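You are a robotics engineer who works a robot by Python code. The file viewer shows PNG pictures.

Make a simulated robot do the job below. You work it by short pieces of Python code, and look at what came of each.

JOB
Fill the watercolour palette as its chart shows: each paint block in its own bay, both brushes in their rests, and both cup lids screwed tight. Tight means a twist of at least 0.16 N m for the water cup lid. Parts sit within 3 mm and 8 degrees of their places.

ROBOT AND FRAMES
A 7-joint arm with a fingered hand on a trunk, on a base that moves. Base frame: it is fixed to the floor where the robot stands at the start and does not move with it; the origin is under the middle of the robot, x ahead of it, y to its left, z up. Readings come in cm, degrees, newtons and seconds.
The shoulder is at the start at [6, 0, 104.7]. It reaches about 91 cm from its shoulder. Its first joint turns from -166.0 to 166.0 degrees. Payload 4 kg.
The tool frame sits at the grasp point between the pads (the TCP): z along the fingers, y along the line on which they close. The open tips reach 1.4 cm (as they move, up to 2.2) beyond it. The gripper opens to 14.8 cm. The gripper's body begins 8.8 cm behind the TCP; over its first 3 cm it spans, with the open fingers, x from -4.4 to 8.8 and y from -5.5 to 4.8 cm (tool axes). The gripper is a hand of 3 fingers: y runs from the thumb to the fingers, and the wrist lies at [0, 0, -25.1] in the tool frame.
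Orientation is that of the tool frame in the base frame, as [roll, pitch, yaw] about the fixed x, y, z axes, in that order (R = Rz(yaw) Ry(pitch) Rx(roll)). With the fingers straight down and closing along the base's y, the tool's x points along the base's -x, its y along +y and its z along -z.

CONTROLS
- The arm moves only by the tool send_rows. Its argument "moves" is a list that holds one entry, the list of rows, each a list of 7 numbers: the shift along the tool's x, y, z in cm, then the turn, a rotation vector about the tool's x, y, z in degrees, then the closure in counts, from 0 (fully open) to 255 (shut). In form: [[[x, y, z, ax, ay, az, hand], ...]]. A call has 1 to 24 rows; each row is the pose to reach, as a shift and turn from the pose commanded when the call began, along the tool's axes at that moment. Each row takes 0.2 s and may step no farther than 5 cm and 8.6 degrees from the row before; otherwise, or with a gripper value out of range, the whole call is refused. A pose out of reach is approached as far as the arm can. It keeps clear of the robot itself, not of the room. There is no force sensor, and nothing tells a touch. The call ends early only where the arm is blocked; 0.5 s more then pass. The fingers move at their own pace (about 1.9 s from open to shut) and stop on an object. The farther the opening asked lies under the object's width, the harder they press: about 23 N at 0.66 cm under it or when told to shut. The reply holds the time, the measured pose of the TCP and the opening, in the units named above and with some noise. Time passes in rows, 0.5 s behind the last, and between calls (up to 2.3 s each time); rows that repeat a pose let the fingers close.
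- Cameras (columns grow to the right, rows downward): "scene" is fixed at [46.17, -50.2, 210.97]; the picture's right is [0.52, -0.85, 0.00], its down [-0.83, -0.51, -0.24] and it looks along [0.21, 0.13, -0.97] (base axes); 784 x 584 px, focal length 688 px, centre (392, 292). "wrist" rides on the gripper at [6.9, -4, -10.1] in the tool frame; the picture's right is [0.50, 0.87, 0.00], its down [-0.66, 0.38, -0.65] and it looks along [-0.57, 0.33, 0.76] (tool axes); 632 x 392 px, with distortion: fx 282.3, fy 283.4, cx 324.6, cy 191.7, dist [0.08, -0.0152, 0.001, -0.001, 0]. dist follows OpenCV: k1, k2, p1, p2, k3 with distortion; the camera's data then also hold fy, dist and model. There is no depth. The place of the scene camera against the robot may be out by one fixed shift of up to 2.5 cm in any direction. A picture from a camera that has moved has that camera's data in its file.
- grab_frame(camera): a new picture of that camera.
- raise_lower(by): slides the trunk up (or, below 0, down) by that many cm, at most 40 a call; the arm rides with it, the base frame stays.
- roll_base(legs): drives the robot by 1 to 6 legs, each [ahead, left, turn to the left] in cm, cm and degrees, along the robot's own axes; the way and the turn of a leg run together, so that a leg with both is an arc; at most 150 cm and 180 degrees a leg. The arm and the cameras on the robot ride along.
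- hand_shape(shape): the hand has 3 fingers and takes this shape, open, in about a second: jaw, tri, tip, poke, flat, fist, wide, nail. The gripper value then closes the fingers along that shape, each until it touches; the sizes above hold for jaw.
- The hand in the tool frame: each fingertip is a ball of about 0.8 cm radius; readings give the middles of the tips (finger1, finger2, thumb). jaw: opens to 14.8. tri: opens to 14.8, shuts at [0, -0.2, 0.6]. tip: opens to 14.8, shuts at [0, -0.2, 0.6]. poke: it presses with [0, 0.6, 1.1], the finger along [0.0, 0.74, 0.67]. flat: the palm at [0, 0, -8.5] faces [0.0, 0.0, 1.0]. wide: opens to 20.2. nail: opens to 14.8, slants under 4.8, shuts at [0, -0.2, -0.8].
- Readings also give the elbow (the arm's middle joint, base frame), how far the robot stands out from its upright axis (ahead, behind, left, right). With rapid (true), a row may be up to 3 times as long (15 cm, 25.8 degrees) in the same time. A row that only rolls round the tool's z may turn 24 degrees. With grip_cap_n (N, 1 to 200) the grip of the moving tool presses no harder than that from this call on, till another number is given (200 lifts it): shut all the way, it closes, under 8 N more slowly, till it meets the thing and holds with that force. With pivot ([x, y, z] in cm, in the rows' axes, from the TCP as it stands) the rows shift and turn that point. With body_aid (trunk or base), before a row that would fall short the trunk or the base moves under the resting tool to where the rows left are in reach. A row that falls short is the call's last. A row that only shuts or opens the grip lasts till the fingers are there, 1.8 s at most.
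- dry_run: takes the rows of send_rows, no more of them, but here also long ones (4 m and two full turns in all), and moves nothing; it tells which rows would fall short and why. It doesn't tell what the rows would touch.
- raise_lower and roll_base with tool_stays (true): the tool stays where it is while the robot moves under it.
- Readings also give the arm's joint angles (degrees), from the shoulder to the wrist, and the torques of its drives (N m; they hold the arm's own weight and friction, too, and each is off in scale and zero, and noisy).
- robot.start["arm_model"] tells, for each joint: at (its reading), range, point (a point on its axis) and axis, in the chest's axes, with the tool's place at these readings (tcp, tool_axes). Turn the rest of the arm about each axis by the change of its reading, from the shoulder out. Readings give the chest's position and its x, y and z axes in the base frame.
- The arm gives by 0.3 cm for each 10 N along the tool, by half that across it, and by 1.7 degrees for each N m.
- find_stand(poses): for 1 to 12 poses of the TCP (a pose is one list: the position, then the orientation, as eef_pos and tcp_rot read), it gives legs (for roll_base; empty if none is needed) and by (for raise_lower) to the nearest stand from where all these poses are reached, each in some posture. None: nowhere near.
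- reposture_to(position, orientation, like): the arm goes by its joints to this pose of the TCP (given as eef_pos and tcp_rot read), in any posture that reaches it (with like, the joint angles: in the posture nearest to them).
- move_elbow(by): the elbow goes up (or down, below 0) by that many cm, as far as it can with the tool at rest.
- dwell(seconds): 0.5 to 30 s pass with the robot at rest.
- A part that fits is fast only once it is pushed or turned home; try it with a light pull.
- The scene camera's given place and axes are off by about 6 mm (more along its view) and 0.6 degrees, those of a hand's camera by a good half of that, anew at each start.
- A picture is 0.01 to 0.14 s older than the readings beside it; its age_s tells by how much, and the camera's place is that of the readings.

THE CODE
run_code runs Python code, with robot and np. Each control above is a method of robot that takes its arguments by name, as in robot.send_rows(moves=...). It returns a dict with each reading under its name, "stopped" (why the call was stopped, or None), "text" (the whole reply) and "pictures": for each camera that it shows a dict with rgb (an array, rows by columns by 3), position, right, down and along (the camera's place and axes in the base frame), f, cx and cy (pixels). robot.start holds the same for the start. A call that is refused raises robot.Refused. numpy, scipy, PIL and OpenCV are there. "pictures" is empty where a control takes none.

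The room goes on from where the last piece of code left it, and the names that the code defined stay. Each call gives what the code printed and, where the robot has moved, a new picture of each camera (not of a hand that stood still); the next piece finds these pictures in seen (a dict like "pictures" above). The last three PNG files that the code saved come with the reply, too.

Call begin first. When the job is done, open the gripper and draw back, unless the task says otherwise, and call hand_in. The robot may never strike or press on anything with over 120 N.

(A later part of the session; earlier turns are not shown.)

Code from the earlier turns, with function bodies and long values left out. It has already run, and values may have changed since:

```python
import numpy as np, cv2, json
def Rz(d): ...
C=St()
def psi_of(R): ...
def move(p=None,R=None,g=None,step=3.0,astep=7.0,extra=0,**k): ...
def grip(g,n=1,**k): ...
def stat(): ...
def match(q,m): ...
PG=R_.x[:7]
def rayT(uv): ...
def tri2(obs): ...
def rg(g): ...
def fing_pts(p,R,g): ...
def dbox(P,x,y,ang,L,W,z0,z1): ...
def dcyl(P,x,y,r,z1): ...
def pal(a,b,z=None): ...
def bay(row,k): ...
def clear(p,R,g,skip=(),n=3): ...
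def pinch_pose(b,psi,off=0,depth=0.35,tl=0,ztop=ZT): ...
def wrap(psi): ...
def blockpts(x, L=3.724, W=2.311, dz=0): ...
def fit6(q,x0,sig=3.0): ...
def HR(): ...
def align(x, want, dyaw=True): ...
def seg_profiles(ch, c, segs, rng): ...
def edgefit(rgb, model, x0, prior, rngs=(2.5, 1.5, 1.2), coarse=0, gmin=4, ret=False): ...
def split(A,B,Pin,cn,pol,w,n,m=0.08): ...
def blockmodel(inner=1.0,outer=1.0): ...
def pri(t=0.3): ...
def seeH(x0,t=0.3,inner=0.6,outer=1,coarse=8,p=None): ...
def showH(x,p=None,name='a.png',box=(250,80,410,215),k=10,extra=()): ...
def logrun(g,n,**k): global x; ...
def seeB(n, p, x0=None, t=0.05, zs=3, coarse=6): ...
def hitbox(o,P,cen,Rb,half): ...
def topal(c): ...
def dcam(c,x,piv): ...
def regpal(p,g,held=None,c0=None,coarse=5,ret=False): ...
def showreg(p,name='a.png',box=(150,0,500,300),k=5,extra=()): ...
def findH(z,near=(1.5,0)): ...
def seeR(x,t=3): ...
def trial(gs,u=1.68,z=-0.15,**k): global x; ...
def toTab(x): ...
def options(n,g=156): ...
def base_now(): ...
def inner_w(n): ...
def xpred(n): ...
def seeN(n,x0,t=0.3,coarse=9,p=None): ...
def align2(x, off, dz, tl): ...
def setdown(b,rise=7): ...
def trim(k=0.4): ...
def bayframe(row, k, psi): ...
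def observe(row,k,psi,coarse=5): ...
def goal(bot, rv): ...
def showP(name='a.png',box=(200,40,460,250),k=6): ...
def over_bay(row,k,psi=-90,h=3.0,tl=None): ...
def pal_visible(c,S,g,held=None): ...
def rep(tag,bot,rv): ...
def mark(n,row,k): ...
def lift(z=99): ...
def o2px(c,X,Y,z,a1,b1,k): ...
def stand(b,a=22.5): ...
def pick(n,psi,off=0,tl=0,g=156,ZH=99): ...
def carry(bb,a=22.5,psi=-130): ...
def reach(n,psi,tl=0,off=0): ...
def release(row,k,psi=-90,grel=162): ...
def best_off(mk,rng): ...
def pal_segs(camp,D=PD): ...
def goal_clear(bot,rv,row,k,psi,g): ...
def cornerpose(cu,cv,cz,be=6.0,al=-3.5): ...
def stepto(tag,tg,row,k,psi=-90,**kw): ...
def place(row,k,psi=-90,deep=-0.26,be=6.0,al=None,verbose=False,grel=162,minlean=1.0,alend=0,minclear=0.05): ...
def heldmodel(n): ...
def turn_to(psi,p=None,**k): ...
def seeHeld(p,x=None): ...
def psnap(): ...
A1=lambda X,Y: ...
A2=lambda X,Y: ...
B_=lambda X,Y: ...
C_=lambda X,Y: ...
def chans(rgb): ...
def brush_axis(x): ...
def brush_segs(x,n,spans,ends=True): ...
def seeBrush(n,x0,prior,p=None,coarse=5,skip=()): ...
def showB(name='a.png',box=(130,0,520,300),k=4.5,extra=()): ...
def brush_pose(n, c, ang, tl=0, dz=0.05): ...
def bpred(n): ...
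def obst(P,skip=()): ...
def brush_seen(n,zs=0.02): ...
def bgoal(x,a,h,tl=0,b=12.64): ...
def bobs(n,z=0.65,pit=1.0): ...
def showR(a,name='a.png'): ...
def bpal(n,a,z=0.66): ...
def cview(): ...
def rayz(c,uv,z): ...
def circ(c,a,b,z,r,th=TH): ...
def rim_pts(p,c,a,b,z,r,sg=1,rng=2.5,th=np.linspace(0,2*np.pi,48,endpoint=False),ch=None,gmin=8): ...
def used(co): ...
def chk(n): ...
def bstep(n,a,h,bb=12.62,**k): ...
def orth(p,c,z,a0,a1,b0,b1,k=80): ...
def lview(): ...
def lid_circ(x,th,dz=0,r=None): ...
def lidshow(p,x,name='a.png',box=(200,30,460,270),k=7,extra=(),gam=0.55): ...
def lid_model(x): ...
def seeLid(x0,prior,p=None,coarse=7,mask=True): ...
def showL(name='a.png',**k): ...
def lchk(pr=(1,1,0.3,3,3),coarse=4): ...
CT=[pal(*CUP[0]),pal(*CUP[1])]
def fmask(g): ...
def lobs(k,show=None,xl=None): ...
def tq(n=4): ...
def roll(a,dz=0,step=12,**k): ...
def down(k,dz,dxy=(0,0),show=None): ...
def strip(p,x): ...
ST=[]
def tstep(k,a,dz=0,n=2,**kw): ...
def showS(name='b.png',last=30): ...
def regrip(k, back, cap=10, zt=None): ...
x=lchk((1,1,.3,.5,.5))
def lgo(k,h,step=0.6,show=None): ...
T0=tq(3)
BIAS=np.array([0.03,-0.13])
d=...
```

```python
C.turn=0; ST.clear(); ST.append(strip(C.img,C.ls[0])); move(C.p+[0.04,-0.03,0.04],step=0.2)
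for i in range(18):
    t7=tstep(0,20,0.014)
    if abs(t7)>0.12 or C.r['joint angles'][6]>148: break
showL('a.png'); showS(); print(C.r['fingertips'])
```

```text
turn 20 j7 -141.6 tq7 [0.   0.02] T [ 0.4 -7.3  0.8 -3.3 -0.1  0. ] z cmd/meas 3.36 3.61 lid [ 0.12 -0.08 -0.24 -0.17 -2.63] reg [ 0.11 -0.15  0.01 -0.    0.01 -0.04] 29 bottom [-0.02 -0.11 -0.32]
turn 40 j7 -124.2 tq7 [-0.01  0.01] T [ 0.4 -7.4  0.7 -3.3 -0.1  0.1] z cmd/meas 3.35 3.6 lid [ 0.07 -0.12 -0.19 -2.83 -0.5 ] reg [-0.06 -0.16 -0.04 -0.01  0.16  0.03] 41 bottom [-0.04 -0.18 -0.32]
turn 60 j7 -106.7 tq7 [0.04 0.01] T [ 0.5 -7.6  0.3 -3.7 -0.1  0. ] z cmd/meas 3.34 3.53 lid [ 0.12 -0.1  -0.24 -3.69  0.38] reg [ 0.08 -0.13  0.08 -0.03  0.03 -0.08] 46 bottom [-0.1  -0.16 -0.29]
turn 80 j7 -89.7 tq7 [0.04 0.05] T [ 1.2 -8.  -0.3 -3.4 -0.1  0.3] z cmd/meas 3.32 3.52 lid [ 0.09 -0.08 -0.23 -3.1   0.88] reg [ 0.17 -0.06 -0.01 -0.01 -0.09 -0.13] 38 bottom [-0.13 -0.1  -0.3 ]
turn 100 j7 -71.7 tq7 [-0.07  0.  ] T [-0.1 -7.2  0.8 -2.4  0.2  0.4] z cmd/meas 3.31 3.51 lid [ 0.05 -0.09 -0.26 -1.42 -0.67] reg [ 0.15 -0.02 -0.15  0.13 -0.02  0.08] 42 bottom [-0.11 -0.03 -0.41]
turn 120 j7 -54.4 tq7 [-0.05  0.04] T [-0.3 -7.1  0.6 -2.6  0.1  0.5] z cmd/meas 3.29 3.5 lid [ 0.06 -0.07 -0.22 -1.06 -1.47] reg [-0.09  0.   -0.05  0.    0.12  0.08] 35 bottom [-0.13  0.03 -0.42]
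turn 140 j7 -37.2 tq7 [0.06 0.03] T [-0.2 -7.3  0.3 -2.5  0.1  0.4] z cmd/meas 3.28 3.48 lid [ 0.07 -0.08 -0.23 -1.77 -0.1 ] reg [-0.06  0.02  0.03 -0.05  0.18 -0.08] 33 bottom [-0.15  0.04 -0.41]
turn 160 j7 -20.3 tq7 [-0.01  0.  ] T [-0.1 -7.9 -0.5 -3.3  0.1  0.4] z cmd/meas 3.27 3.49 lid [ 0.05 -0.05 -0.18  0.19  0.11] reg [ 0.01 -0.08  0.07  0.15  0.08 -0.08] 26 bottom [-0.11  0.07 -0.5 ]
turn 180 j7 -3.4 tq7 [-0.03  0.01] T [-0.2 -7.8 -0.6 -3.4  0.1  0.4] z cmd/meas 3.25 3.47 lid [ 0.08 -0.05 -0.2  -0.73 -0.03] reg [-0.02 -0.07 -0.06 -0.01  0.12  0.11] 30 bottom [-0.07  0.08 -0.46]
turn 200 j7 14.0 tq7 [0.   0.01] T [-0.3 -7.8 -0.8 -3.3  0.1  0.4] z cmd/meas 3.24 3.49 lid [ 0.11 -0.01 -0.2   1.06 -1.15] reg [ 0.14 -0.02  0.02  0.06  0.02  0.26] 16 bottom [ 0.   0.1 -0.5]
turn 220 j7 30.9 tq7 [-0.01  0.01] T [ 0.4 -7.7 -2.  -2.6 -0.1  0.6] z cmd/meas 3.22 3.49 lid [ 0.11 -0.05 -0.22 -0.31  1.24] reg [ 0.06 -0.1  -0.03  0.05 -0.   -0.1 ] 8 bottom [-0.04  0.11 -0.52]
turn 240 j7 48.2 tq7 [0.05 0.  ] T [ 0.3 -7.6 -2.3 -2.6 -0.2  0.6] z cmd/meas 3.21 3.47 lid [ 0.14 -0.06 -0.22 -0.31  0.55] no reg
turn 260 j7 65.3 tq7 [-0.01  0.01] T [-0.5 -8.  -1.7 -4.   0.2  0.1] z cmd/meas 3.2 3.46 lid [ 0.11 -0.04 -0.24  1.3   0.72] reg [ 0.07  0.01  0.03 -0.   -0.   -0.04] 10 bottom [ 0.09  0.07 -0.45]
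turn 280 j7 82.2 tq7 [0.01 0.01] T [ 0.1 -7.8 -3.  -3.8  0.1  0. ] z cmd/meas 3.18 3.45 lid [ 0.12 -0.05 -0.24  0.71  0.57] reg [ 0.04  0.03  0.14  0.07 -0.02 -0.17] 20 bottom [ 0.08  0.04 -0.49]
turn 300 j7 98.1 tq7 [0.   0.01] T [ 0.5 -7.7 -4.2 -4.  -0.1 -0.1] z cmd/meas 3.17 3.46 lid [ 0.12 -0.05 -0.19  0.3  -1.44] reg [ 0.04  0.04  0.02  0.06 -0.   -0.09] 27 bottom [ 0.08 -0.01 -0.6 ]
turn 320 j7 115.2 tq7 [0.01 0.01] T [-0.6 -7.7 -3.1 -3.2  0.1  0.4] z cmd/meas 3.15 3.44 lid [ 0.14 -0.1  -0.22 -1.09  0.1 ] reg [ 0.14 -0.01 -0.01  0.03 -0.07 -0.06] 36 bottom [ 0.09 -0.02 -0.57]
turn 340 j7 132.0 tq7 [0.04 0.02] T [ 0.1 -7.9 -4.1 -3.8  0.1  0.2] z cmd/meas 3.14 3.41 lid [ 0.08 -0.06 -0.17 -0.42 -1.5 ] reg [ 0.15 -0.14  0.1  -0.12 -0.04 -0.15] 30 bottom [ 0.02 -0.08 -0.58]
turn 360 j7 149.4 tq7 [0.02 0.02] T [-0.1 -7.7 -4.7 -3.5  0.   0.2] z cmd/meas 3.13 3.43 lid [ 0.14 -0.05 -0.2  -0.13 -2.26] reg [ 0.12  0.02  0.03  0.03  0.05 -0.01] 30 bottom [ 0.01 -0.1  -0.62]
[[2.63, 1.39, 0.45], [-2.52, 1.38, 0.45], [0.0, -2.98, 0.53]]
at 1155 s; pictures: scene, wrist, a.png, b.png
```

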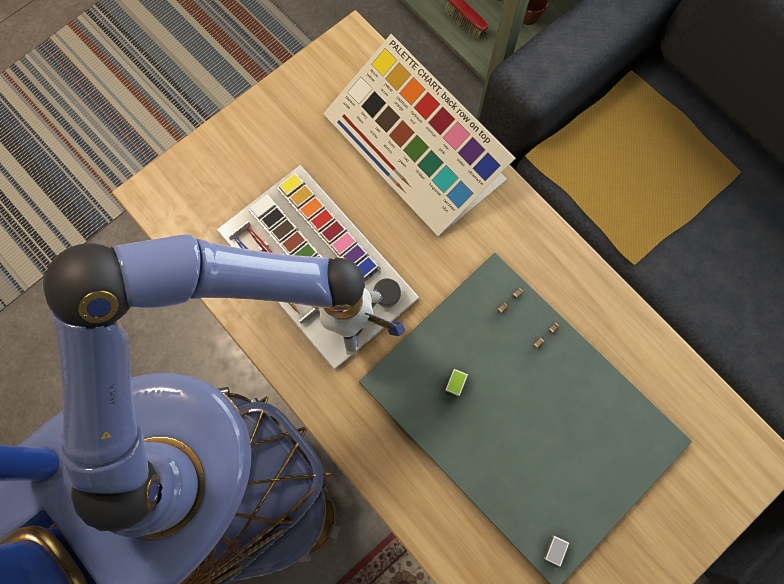

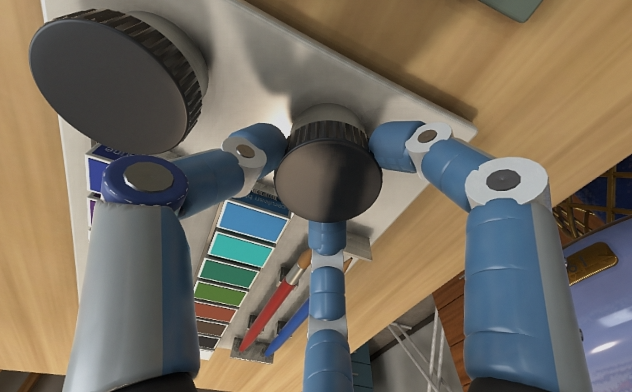

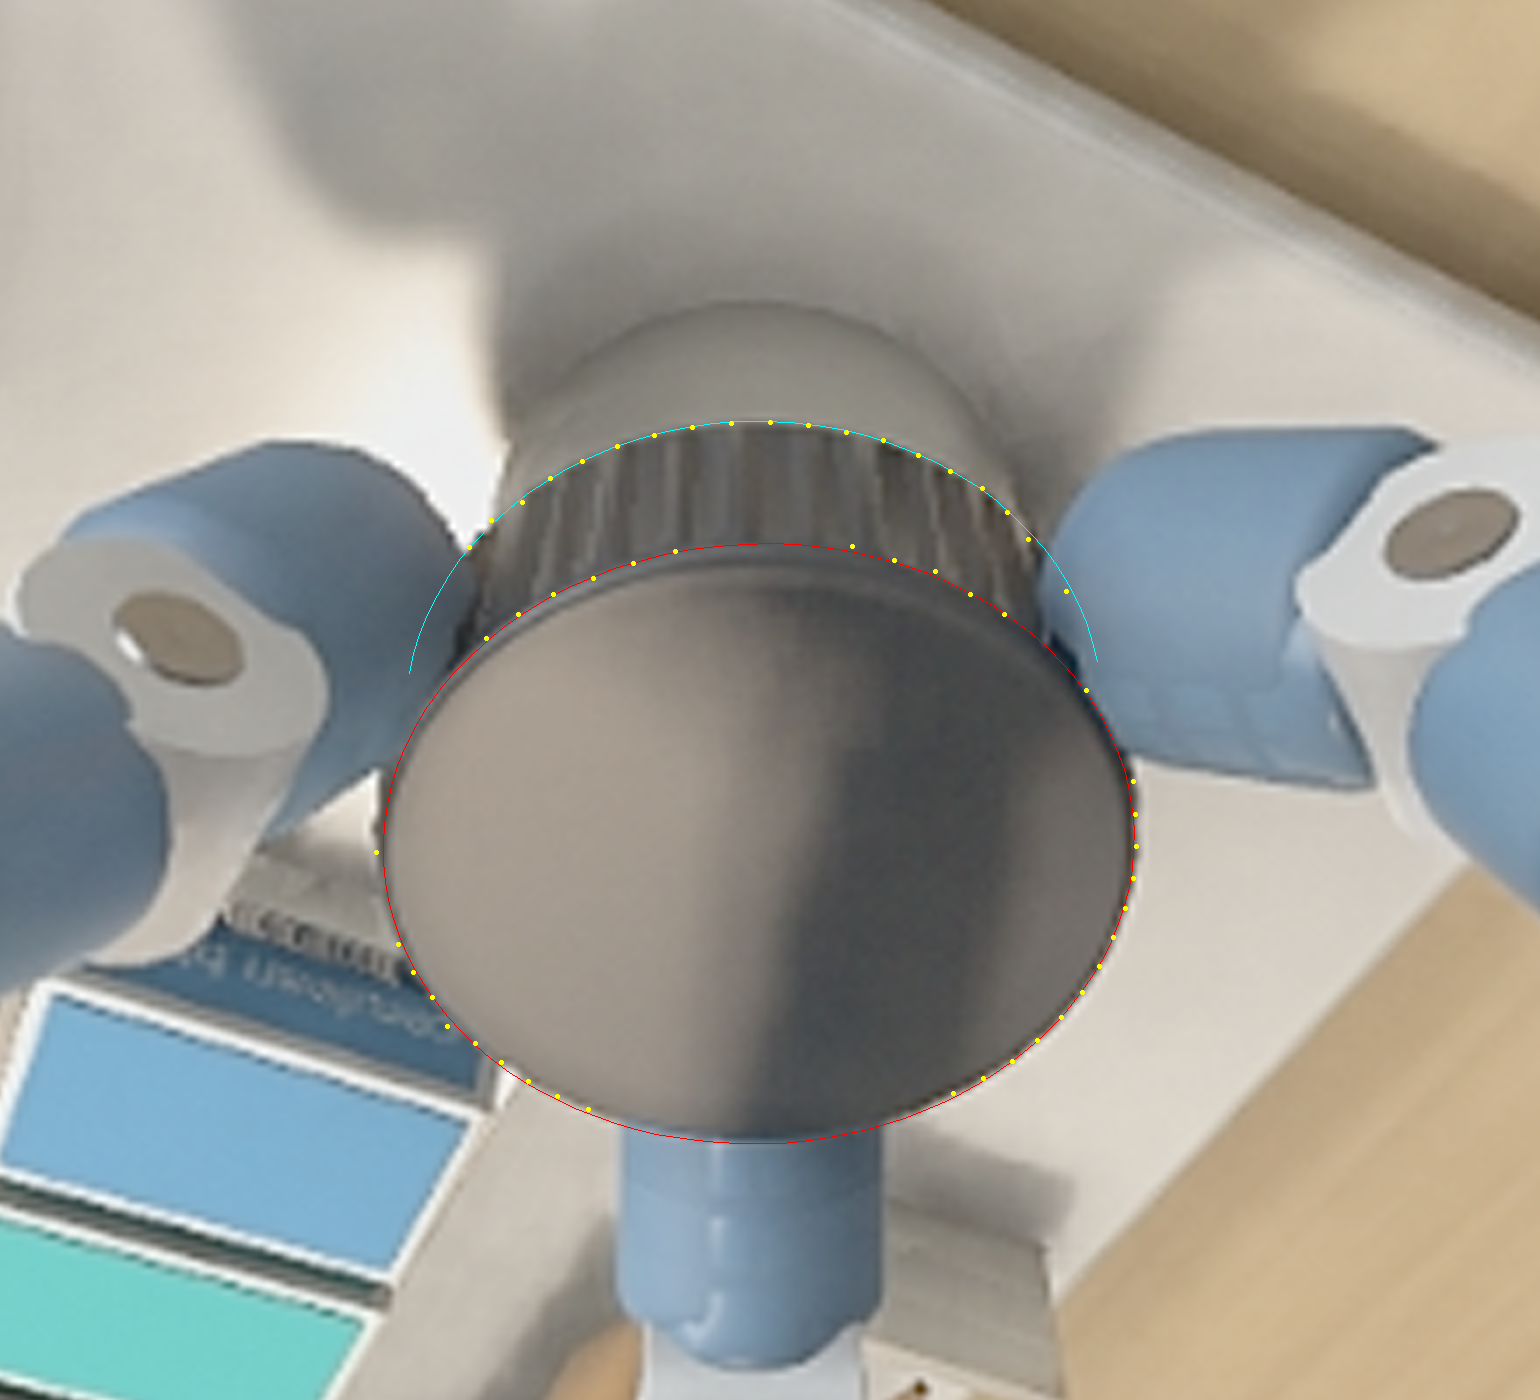

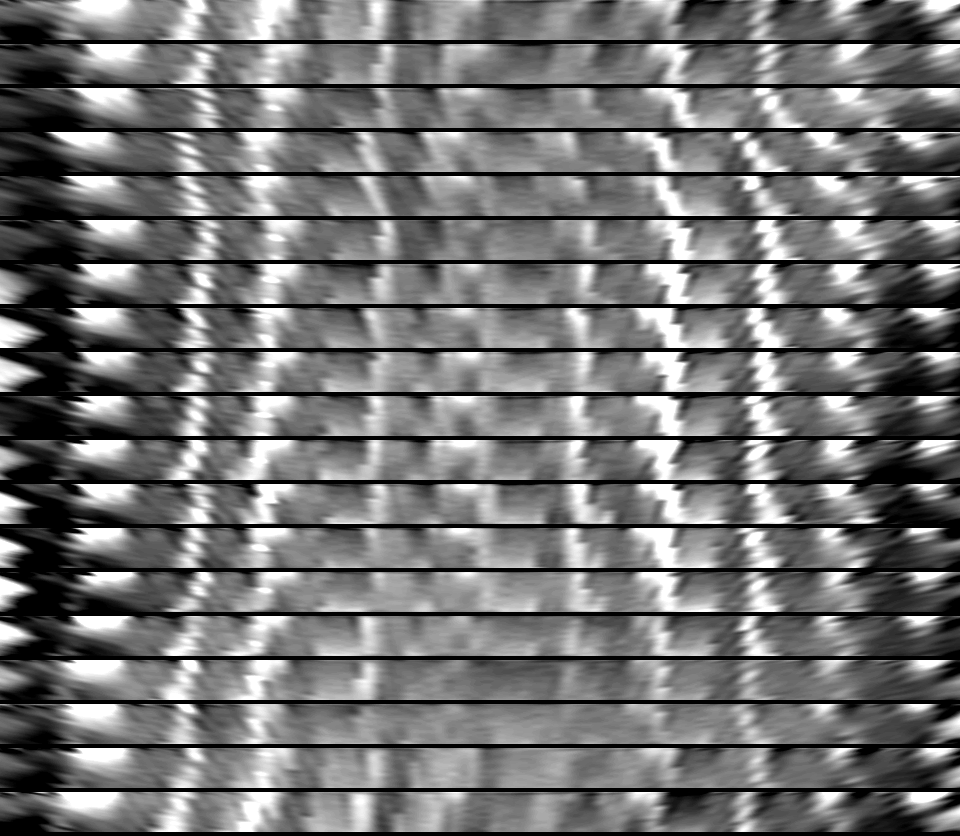

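```python
regrip(0,340); ST.clear(); ST.append(strip(C.img,C.ls[0])); move(C.p+[0,0,-0.1],step=0.2)
for i in range(18):
    t7=tstep(0,20,0.016)
    if abs(t7)>0.09 or C.r['joint angles'][6]>142: break
showL('a.png'); showS(); print(C.r['fingertips'])
```

```text
1160.7 lid [ 0.16 -0.1  -0.3  -0.61  1.65] 0.22 reg [ 0.07 -0.03  0.03  0.01  0.05 -0.05] 0.12 26 | axis [-0.02  0.04] tcp z 3.39 lid bottom [ 0.01 -0.15 -0.51] lean [-0.05 -0.12] 
1161.2 lid [ 0.06 -0.14 -0.12 -0.37  1.78] 0.19 reg [ 0.07 -0.11 -0.03  0.02  0.05 -0.07] 0.09 25 | axis [-0.1  -0.01] tcp z 3.57 lid bottom [ 0.   -0.13 -0.52] lean [ 0.04 -0.13] 
1163.6 lid [ 0.09 -0.12 -0.16  0.1   1.58] 0.26 reg [ 0.07 -0.1  -0.03  0.02  0.04 -0.07] 0.09 29 | axis [-0.07 -0.  ] tcp z 3.54 lid bottom [ 0.   -0.13 -0.5 ] lean [ 0.05 -0.13] 
[ 0.4  -9.11  1.92 -5.06 -0.04 -0.02 -0.  ] [[2.6, 1.47, 0.55], [-2.61, 1.51, 0.49], [0.03, -3.14, 0.46]] [16.5, 27.0, 21.4, 113.7, -14.6, 41.8, -141.6]
turn 380 j7 -124.4 tq7 [0.02 0.01] T [ 1.3 -9.2 -0.1 -6.  -0.4 -0.3] z cmd/meas 3.31 3.4 lid [ 0.08 -0.05 -0.15  0.38  1.75] reg [ 0.01 -0.19 -0.02  0.04  0.19 -0.06] 44 bottom [-0.1  -0.21 -0.48]
turn 400 j7 -106.9 tq7 [0.   0.01] T [ 0.9 -9.3  0.  -6.2 -0.2 -0.4] z cmd/meas 3.3 3.54 lid [ 0.08 -0.03 -0.12  0.2   1.18] reg [ 0.04 -0.06  0.03 -0.02  0.05 -0.12] 47 bottom [-0.13 -0.11 -0.57]
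turn 420 j7 -89.4 tq7 [-0.02  0.03] T [ 1.6 -9.1 -1.5 -4.5 -0.4  0.2] z cmd/meas 3.28 3.53 lid [ 0.07 -0.03 -0.15  0.55  1.11] reg [-0.01  0.    0.13  0.03 -0.11 -0.09] 38 bottom [-0.15 -0.07 -0.57]
turn 440 j7 -72.3 tq7 [0.03 0.01] T [ 1.5 -8.9 -1.6 -4.1 -0.3  0.3] z cmd/meas 3.26 3.51 lid [ 0.1  -0.03 -0.18  1.41  1.08] reg [ 0.13 -0.08 -0.09  0.05  0.    0.01] 42 bottom [-0.13  0.01 -0.6 ]
turn 460 j7 -54.8 tq7 [0.01 0.03] T [ 1.4 -8.8 -1.9 -4.  -0.4  0.3] z cmd/meas 3.25 3.3 lid [ 0.09 -0.01 -0.14  1.46  0.46] reg [ 0.13 -0.12 -0.05 -0.05  0.12  0.02] 35 bottom [-0.15  0.06 -0.63]
turn 480 j7 -37.1 tq7 [0.04 0.  ] T [ 1.4 -9.  -2.1 -4.1 -0.3  0.3] z cmd/meas 3.23 3.28 lid [ 0.06 -0.01 -0.05  1.2  -0.09] reg [ 0.06 -0.06 -0.    0.    0.13 -0.06] 31 bottom [-0.11  0.05 -0.73]
turn 500 j7 -19.8 tq7 [-0.02  0.01] T [ 1.3 -9.  -2.3 -4.1 -0.3  0.2] z cmd/meas 3.22 3.27 lid [ 0.07 -0.03 -0.06  0.27 -0.36] reg [ 0.01 -0.   -0.03  0.12  0.12 -0.14] 26 bottom [-0.12  0.07 -0.75]
turn 520 j7 -3.8 tq7 [ 0.01 -0.02] T [ 1.1 -8.7 -2.5 -3.8 -0.3  0.3] z cmd/meas 3.2 3.25 lid [ 0.11 -0.06 -0.08 -0.63 -0.26] reg [ 0.04 -0.06  0.08  0.07  0.1   0.08] 30 bottom [-0.09  0.08 -0.74]
turn 540 j7 13.6 tq7 [0.04 0.01] T [ 1.5 -8.5 -3.4 -3.6 -0.4  0.3] z cmd/meas 3.18 3.38 lid [ 0.14 -0.06 -0.13  0.31  1.34] reg [ 0.08 -0.04  0.05  0.1  -0.02  0.16] 16 bottom [-0.04  0.11 -0.72]
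turn 560 j7 30.7 tq7 [0.07 0.01] T [ 1.1 -8.5 -3.3 -3.7 -0.3  0.3] z cmd/meas 3.17 3.36 lid [ 0.14 -0.09 -0.1  -0.18 -0.22] reg [ 0.1   0.11 -0.05  0.05 -0.   -0.07] 6 bottom [-0.02  0.12 -0.77]
turn 580 j7 47.8 tq7 [-0.03  0.  ] T [ 1.  -8.3 -2.8 -3.  -0.3  0.6] z cmd/meas 3.15 3.33 lid [ 0.16 -0.12 -0.14 -0.11  0.42] reg [ 0.14  0.02 -0.03  0.02  0.   -0.01] 7 bottom [ 0.05  0.13 -0.74]
turn 600 j7 64.8 tq7 [ 0.01 -0.02] T [ 0.2 -8.3 -3.  -3.7 -0.2  0.4] z cmd/meas 3.14 3.33 lid [ 0.16 -0.11 -0.14  1.63  0.56] reg [ 0.06 -0.15  0.09  0.   -0.   -0.03] 11 bottom [ 0.09  0.05 -0.74]
turn 620 j7 81.8 tq7 [ 0.04 -0.01] T [ 0.4 -8.4 -3.7 -4.5 -0.1  0. ] z cmd/meas 3.12 3.24 lid [ 0.12 -0.14 -0.14  0.83  0.68] reg [ 0.16  0.03  0.06  0.07 -0.03 -0.15] 20 bottom [ 0.09  0.04 -0.75]
turn 640 j7 98.7 tq7 [0.02 0.01] T [ 0.2 -7.7 -3.5 -4.   0.  -0. ] z cmd/meas 3.1 3.19 lid [ 0.11 -0.12 -0.12  0.27 -1.63] reg [ 0.12  0.   -0.07  0.07  0.02 -0.11] 25 bottom [ 0.07 -0.01 -0.88]
turn 660 j7 114.7 tq7 [0.05 0.03] T [ 0.8 -7.8 -4.4 -4.3  0.  -0.2] z cmd/meas 3.09 3.06 lid [ 0.09 -0.14 -0.14 -0.47 -1.45] reg [ 0.18  0.11 -0.16  0.04  0.08 -0.07] 33 bottom [ 0.08  0.06 -0.96]
turn 680 j7 131.8 tq7 [ 0.04 -0.05] T [ 0.7 -8.3 -5.9 -4.7 -0.  -0.3] z cmd/meas 3.07 3.08 lid [ 0.08 -0.12 -0.09 -0.2  -2.02] reg [ 0.08  0.02 -0.01 -0.12 -0.04 -0.1 ] 31 bottom [ 0.03 -0.1  -0.85]
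turn 700 j7 149.4 tq7 [-0.02  0.  ] T [ 1.1 -8.3 -7.4 -4.8 -0.2 -0.5] z cmd/meas 3.06 3.07 lid [ 0.08 -0.11 -0.09 -0.04 -2.19] reg [ 0.2  -0.12 -0.03 -0.01  0.06  0.05] 30 bottom [ 0.02 -0.12 -0.89]
[[2.67, 1.34, 0.52], [-2.64, 1.39, 0.54], [0.03, -3.15, 0.48]]
at 1186 s; pictures: scene, wrist, a.png, b.png
```

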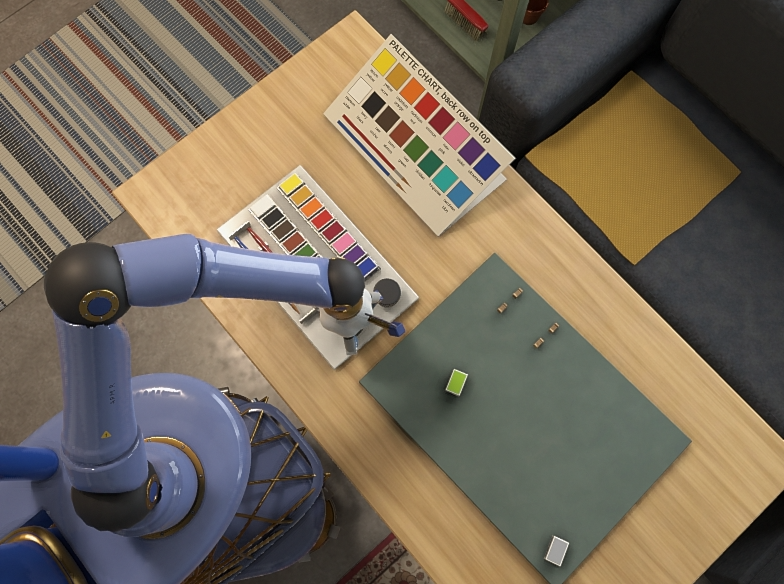

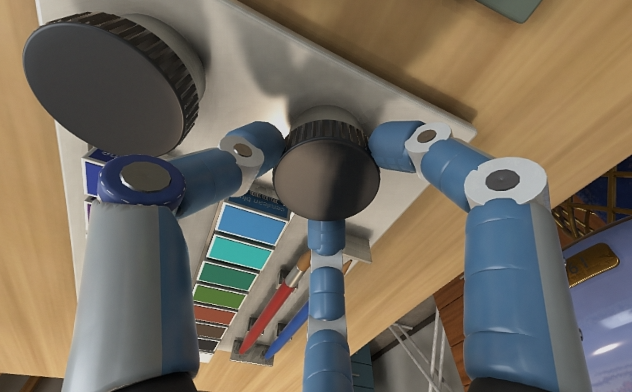

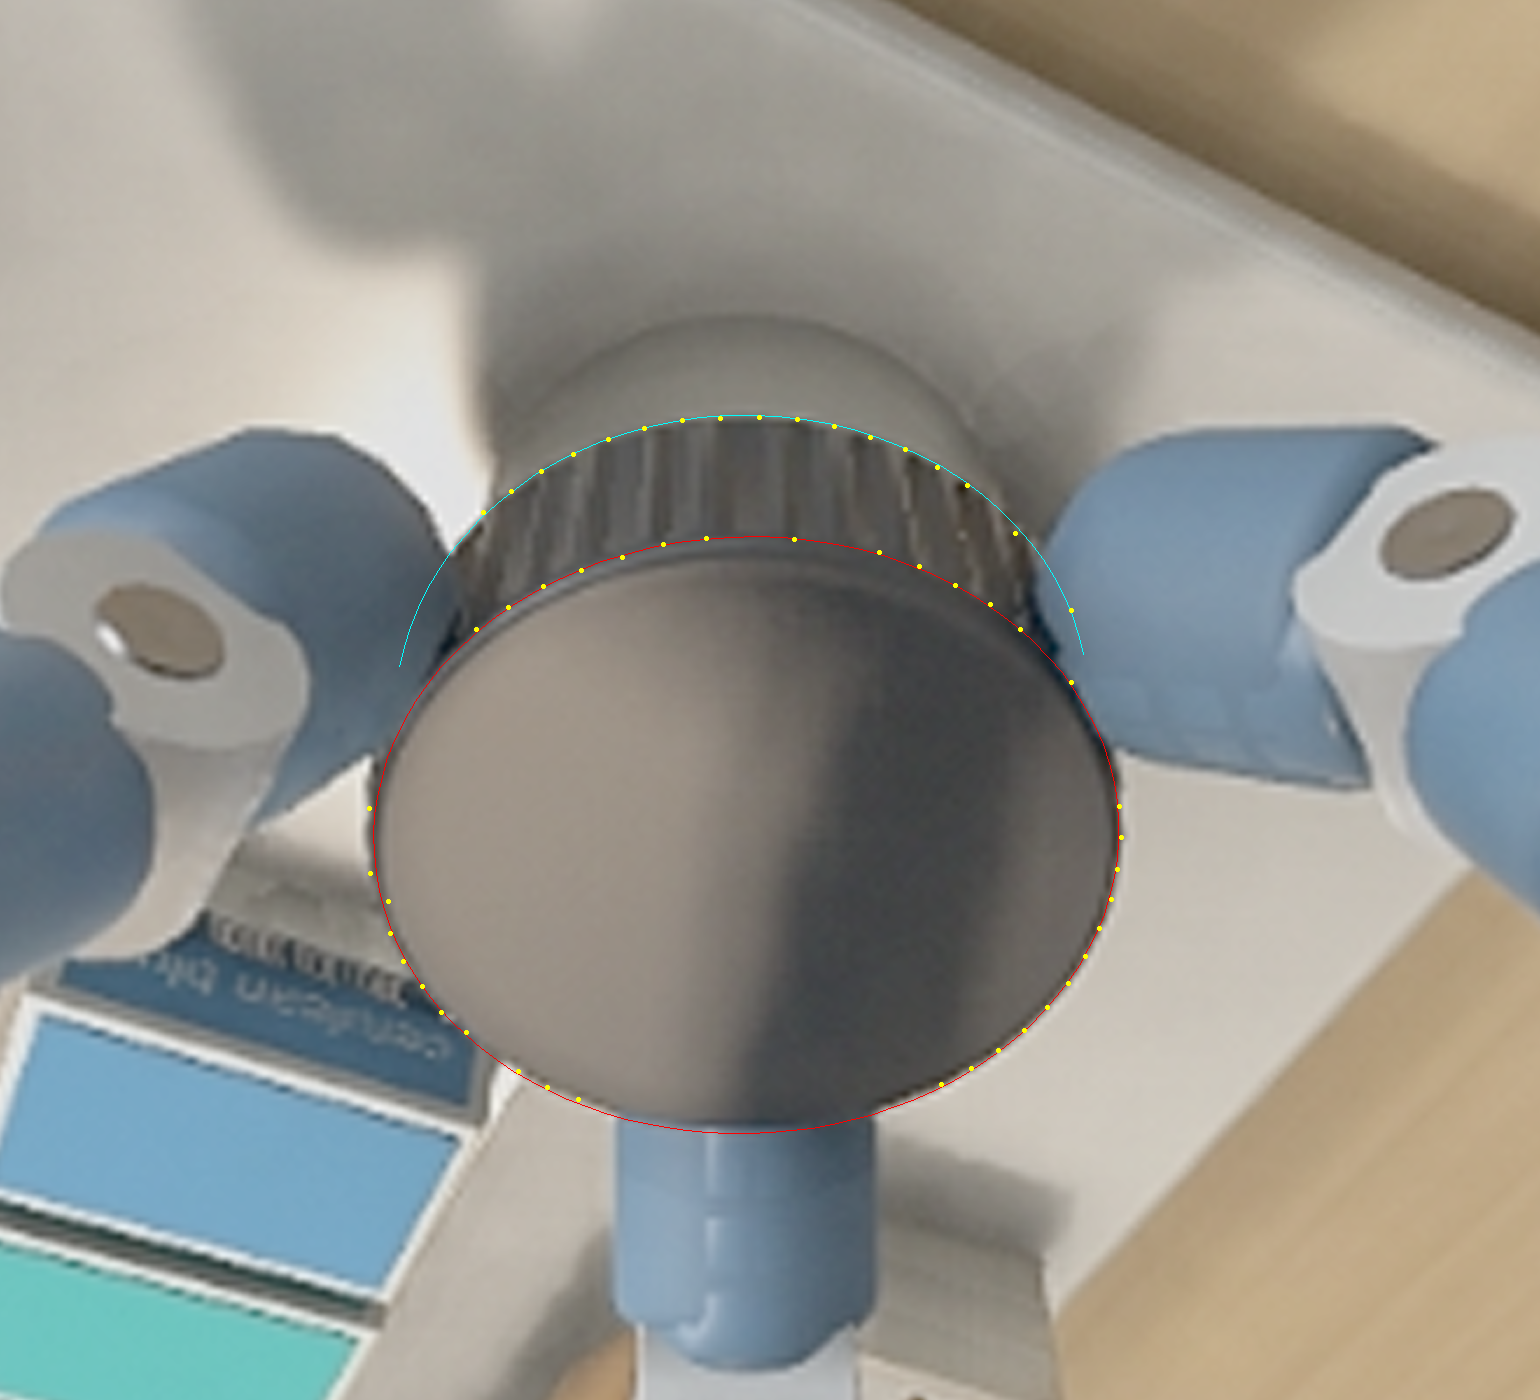

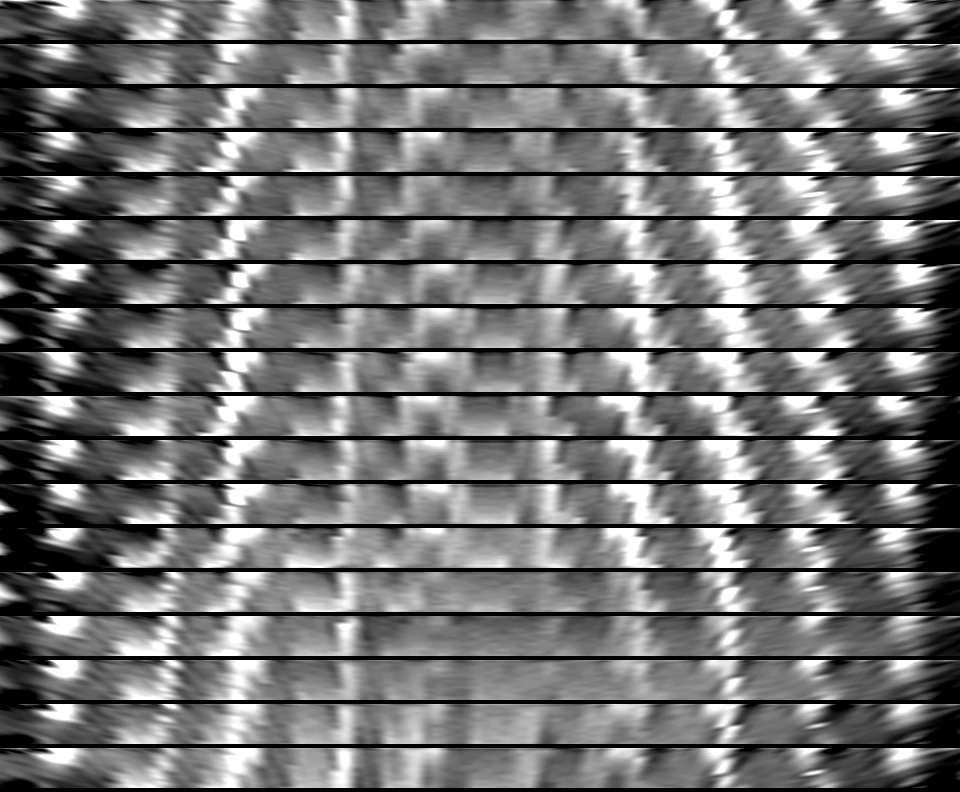

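```python
regrip(0,340); ST.clear(); ST.append(strip(C.img,C.ls[0])); move(C.p+[0,0,-0.14],step=0.2)
for i in range(26):
    t7=tstep(0,10,0.009)
    if abs(t7)>0.08 or C.r['joint angles'][6]>142: break
showL('a.png'); showS(); print(C.r['fingertips'])
```

```text
1192.4 lid [ 0.   -0.1  -0.12 -0.2   1.74] 0.22 reg [ 0.11 -0.03 -0.03  0.01  0.06 -0.11] 0.1 22 | axis [-0.1  -0.07] tcp z 3.25 lid bottom [-0.01 -0.11 -0.83] lean [ 0.05 -0.03] 
1193.1 lid [ 0.07 -0.02 -0.14 -0.76  1.76] 0.21 reg [ 0.07 -0.09  0.04  0.04  0.04 -0.04] 0.09 26 | axis [ 0.02 -0.06] tcp z 3.25 lid bottom [ 0.01 -0.13 -0.81] lean [ 0.01 -0.09] 
1196.2 lid [ 0.07 -0.   -0.19 -0.19  1.72] 0.19 reg [ 0.06 -0.11  0.05  0.04  0.05 -0.06] 0.11 30 | axis [ 0.02 -0.08] tcp z 3.22 lid bottom [-0.01 -0.15 -0.8 ] lean [-0.01 -0.1 ] 
[ 0.42 -9.38  2.13 -4.97  0.01  0.09 -0.02] [[2.59, 1.48, 0.55], [-2.66, 1.49, 0.47], [0.01, -2.93, 0.64]] [16.2, 27.5, 20.9, 113.7, -14.6, 41.2, -141.8]
turn 710 j7 -133.1 tq7 [-0.04 -0.01] T [ 0.2 -8.7  2.1 -4.7  0.   0. ] z cmd/meas 3.02 3.16 lid [ 0.09  0.02 -0.2   0.93  1.61] reg [ 0.04 -0.07 -0.02  0.02  0.08 -0.09] 32 bottom [-0.07 -0.18 -0.77]
turn 720 j7 -124.4 tq7 [-0.02  0.01] T [-0.  -9.2  2.  -5.1  0.  -0.1] z cmd/meas 3.01 3.13 lid [ 0.08  0.03 -0.21  0.63  1.44] reg [ 0.13 -0.14  0.19  0.05  0.15 -0.08] 43 bottom [-0.11 -0.2  -0.78]
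turn 730 j7 -115.7 tq7 [0.05 0.03] T [-0.9 -9.4  2.9 -4.6  0.3  0.2] z cmd/meas 3.01 3.12 lid [ 0.07 -0.04 -0.19  0.31  1.31] reg [ 0.13 -0.08  0.01 -0.02  0.11  0.16] 49 bottom [-0.1  -0.18 -0.84]
turn 740 j7 -106.9 tq7 [ 0.01 -0.03] T [-0.2 -9.2  1.7 -4.8  0.1 -0.1] z cmd/meas 3.0 3.08 lid [ 0.09 -0.02 -0.22 -0.29  1.26] reg [ 0.02 -0.07  0.15  0.01  0.09 -0.04] 48 bottom [-0.14 -0.13 -0.83]
turn 750 j7 -98.4 tq7 [0.02 0.01] T [-0.8 -9.2  2.4 -5.7  0.3 -0.4] z cmd/meas 2.99 3.08 lid [ 0.11 -0.03 -0.22 -0.06  1.21] reg [ 0.04 -0.06  0.02 -0.    0.05  0.  ] 43 bottom [-0.14 -0.11 -0.84]
turn 760 j7 -89.5 tq7 [0.01 0.01] T [-0.8 -9.5  2.2 -6.   0.3 -0.4] z cmd/meas 2.98 3.07 lid [ 0.13 -0.04 -0.24  0.23  1.09] reg [ 0.05 -0.06 -0.07  0.01 -0.02 -0.14] 36 bottom [-0.15 -0.06 -0.84]
turn 770 j7 -80.9 tq7 [-0.03 -0.02] T [-0.1 -9.2  1.  -5.4  0.1 -0.1] z cmd/meas 2.97 2.93 lid [ 0.12 -0.02 -0.25  0.82  0.81] reg [ 0.08 -0.19 -0.11 -0.03 -0.01  0.04] 34 bottom [-0.17 -0.06 -0.84]
turn 780 j7 -72.3 tq7 [0.   0.01] T [-0.7 -9.2  1.4 -5.9  0.2 -0.4] z cmd/meas 2.96 2.92 lid [ 0.11 -0.06 -0.25  1.43  1.05] reg [ 0.1   0.06 -0.01  0.05 -0.01  0.06] 40 bottom [-0.12  0.01 -0.9 ]
turn 790 j7 -63.5 tq7 [-0.01 -0.07] T [-0.1 -9.3  1.4 -5.8  0.2 -0.3] z cmd/meas 2.95 2.92 lid [ 0.11 -0.07 -0.23  1.52  0.77] reg [-0.02  0.03 -0.03 -0.02 -0.01 -0.05] 35 bottom [-0.15  0.05 -0.9 ]
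turn 800 j7 -55.1 tq7 [0.01 0.  ] T [ 0.6 -9.5 -0.3 -6.1 -0.1 -0.4] z cmd/meas 2.94 2.9 lid [ 0.15 -0.02 -0.22  1.3   0.36] reg [ 0.04 -0.05 -0.05  0.01  0.12  0.06] 36 bottom [-0.14  0.05 -0.92]
turn 810 j7 -46.3 tq7 [ 0.01 -0.04] T [ 0.1 -9.1  0.3 -4.8  0.1 -0. ] z cmd/meas 2.93 2.92 lid [ 0.09 -0.03 -0.18  0.98  0.22] reg [ 0.09 -0.    0.02  0.04  0.02 -0.18] 29 bottom [-0.14  0.1  -0.97]
turn 820 j7 -37.7 tq7 [0.   0.02] T [ 0.6 -8.5 -0.7 -5.  -0.1 -0.3] z cmd/meas 2.92 3.11 lid [ 0.11 -0.02 -0.18  0.91 -0.01] reg [0.05 0.02 0.06 0.07 0.02 0.05] 27 bottom [-0.13  0.06 -0.99]
turn 830 j7 -29.1 tq7 [0.03 0.02] T [ 0.9 -8.7 -1.4 -5.1 -0.2 -0.3] z cmd/meas 2.92 3.1 lid [ 0.09 -0.05 -0.14 -0.44 -0.26] reg [ 0.1  -0.02  0.05  0.    0.17 -0.03] 25 bottom [-0.17  0.03 -0.96]
turn 840 j7 -20.6 tq7 [-0.01  0.04] T [ 0.7 -9.  -1.1 -5.1 -0.1 -0.2] z cmd/meas 2.91 3.12 lid [ 0.05 -0.02 -0.11 -0.71 -0.31] reg [ 0.07  0.13 -0.01  0.1   0.02 -0.02] 26 bottom [-0.1   0.07 -1.09]
turn 850 j7 -12.0 tq7 [-0.02 -0.03] T [ 0.4 -9.  -0.9 -4.8  0.  -0. ] z cmd/meas 2.9 3.09 lid [ 0.06  0.02 -0.17  0.34 -0.24] reg [ 0.02  0.13 -0.11  0.12  0.01  0.02] 30 bottom [-0.04  0.09 -1.1 ]
turn 860 j7 -3.2 tq7 [-0.03  0.03] T [ 0.3 -8.9 -1.1 -4.5 -0.  -0. ] z cmd/meas 2.89 3.03 lid [ 0.05 -0.   -0.14 -0.67 -0.24] reg [ 0.   -0.04 -0.02  0.01  0.11  0.1 ] 29 bottom [-0.11  0.08 -1.  ]
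turn 870 j7 5.5 tq7 [0.01 0.02] T [ 0.6 -8.2 -1.8 -4.2 -0.  -0. ] z cmd/meas 2.88 3.0 lid [ 0.06  0.   -0.12 -1.   -1.08] reg [0.06 0.06 0.08 0.03 0.02 0.19] 22 bottom [-0.06  0.09 -1.08]
turn 880 j7 13.8 tq7 [0.11 0.07] T [-0.3 -9.  -0.7 -4.1  0.2  0.2] z cmd/meas 2.87 3.03 lid [ 0.1   0.05 -0.15  0.47 -0.32] reg [ 0.13 -0.04  0.08  0.08  0.01  0.12] 15 bottom [-0.01  0.11 -1.03]
[[2.6, 1.38, 0.65], [-2.59, 1.51, 0.51], [0.01, -2.94, 0.57]]
at 1218 s; pictures: scene, wrist, a.png, b.png
```

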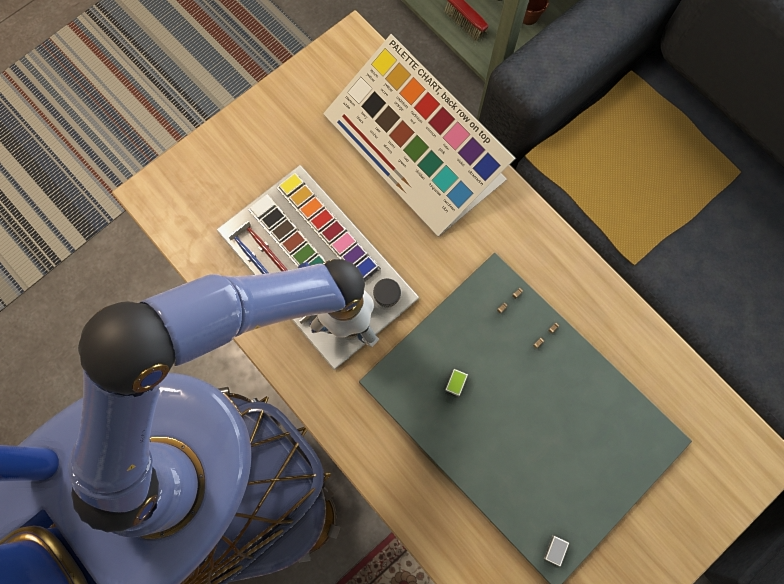

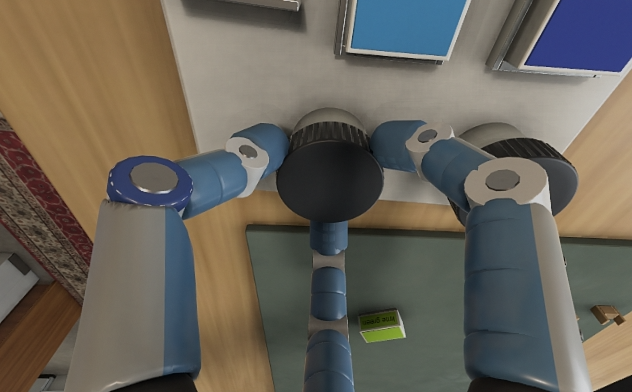

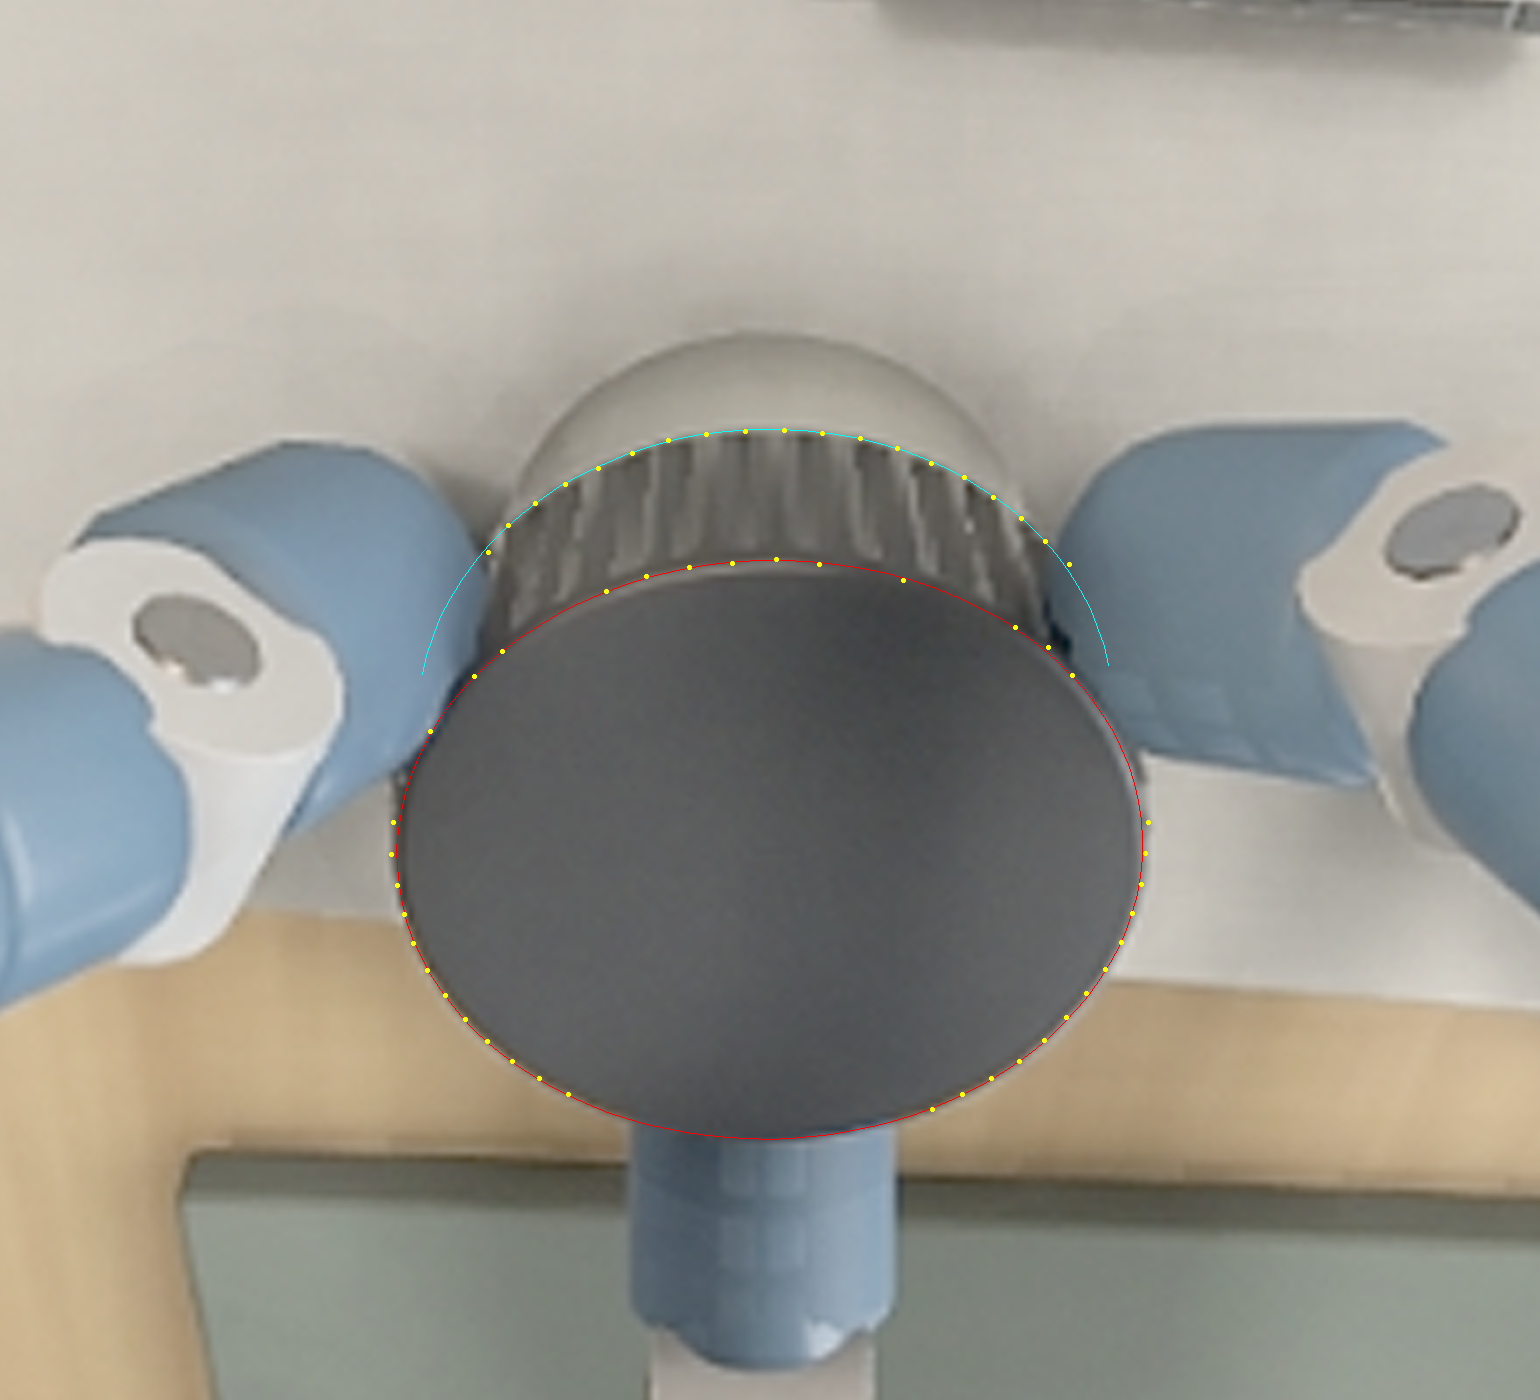

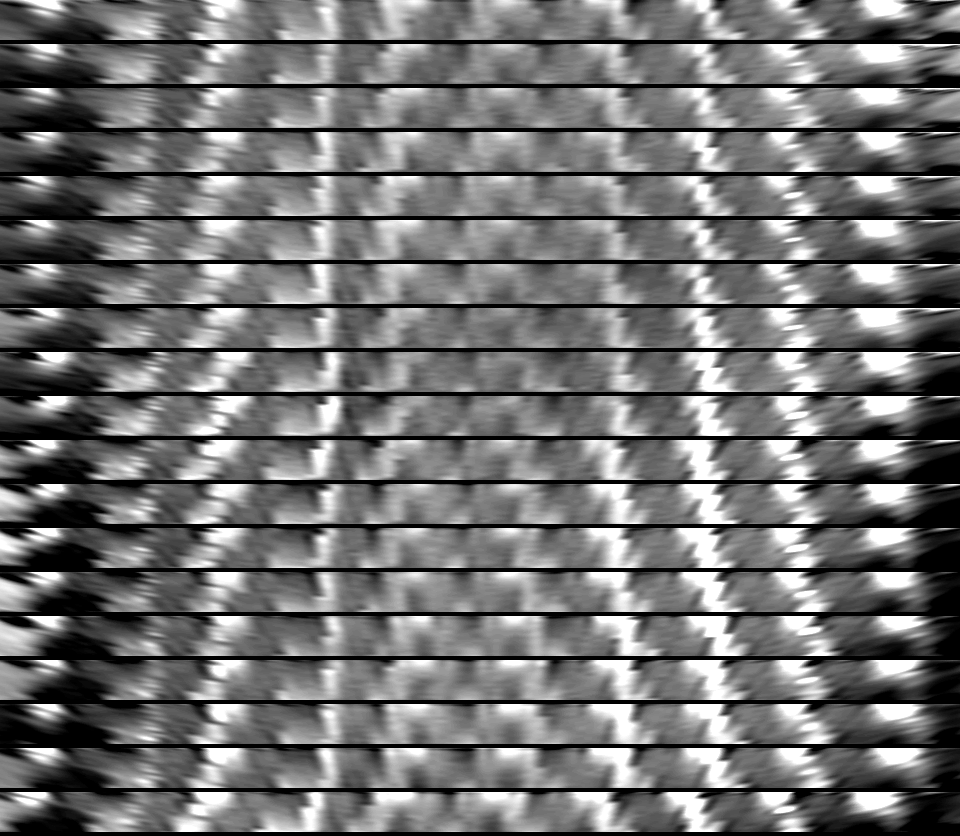

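```python
for i in range(8):
    t7=tstep(0,4,0.0,n=4)
    if abs(t7)>0.265: break
showS(last=10); print(C.r['fingertips'])
```

```text
turn 884 j7 17.2 tq7 [0.15 0.18 0.11 0.18] T [ 0.1 -8.8 -1.3 -4.7  0.2  0.1] z cmd/meas 2.87 3.02 lid [ 0.1   0.03 -0.15  0.72 -1.11] reg [ 0.06  0.06  0.02  0.1  -0.    0.07] 15 bottom [ 0.    0.12 -1.04]
turn 888 j7 19.3 tq7 [0.2  0.22 0.2  0.16] T [ 0.3 -9.  -1.8 -4.9  0.2  0. ] z cmd/meas 2.87 2.99 lid [ 0.08 -0.   -0.21  0.18  1.4 ] reg [ 0.11  0.04 -0.06  0.12  0.01  0.07] 13 bottom [-0.03  0.12 -1.01]
turn 892 j7 22.8 tq7 [0.21 0.25 0.25 0.25] T [ 0.2 -8.9 -1.9 -4.8  0.2  0. ] z cmd/meas 2.87 2.99 lid [ 0.07 -0.01 -0.21 -0.08  1.44] reg [ 0.15 -0.03 -0.03  0.06  0.02  0.3 ] 12 bottom [-0.02  0.1  -1.09]
turn 896 j7 26.0 tq7 [0.3  0.3  0.3  0.29] T [ 0.4 -8.8 -2.2 -4.8  0.2  0. ] z cmd/meas 2.87 2.98 lid [ 0.08 -0.01 -0.19 -0.36  0.71] reg [ 0.    0.03 -0.03  0.03 -0.02 -0.83] 10 bottom [-0.1   0.13 -1.11]
[[2.65, 1.4, 0.55], [-2.59, 1.51, 0.51], [0.01, -2.94, 0.57]]
at 1226 s; pictures: scene, wrist, b.png
```

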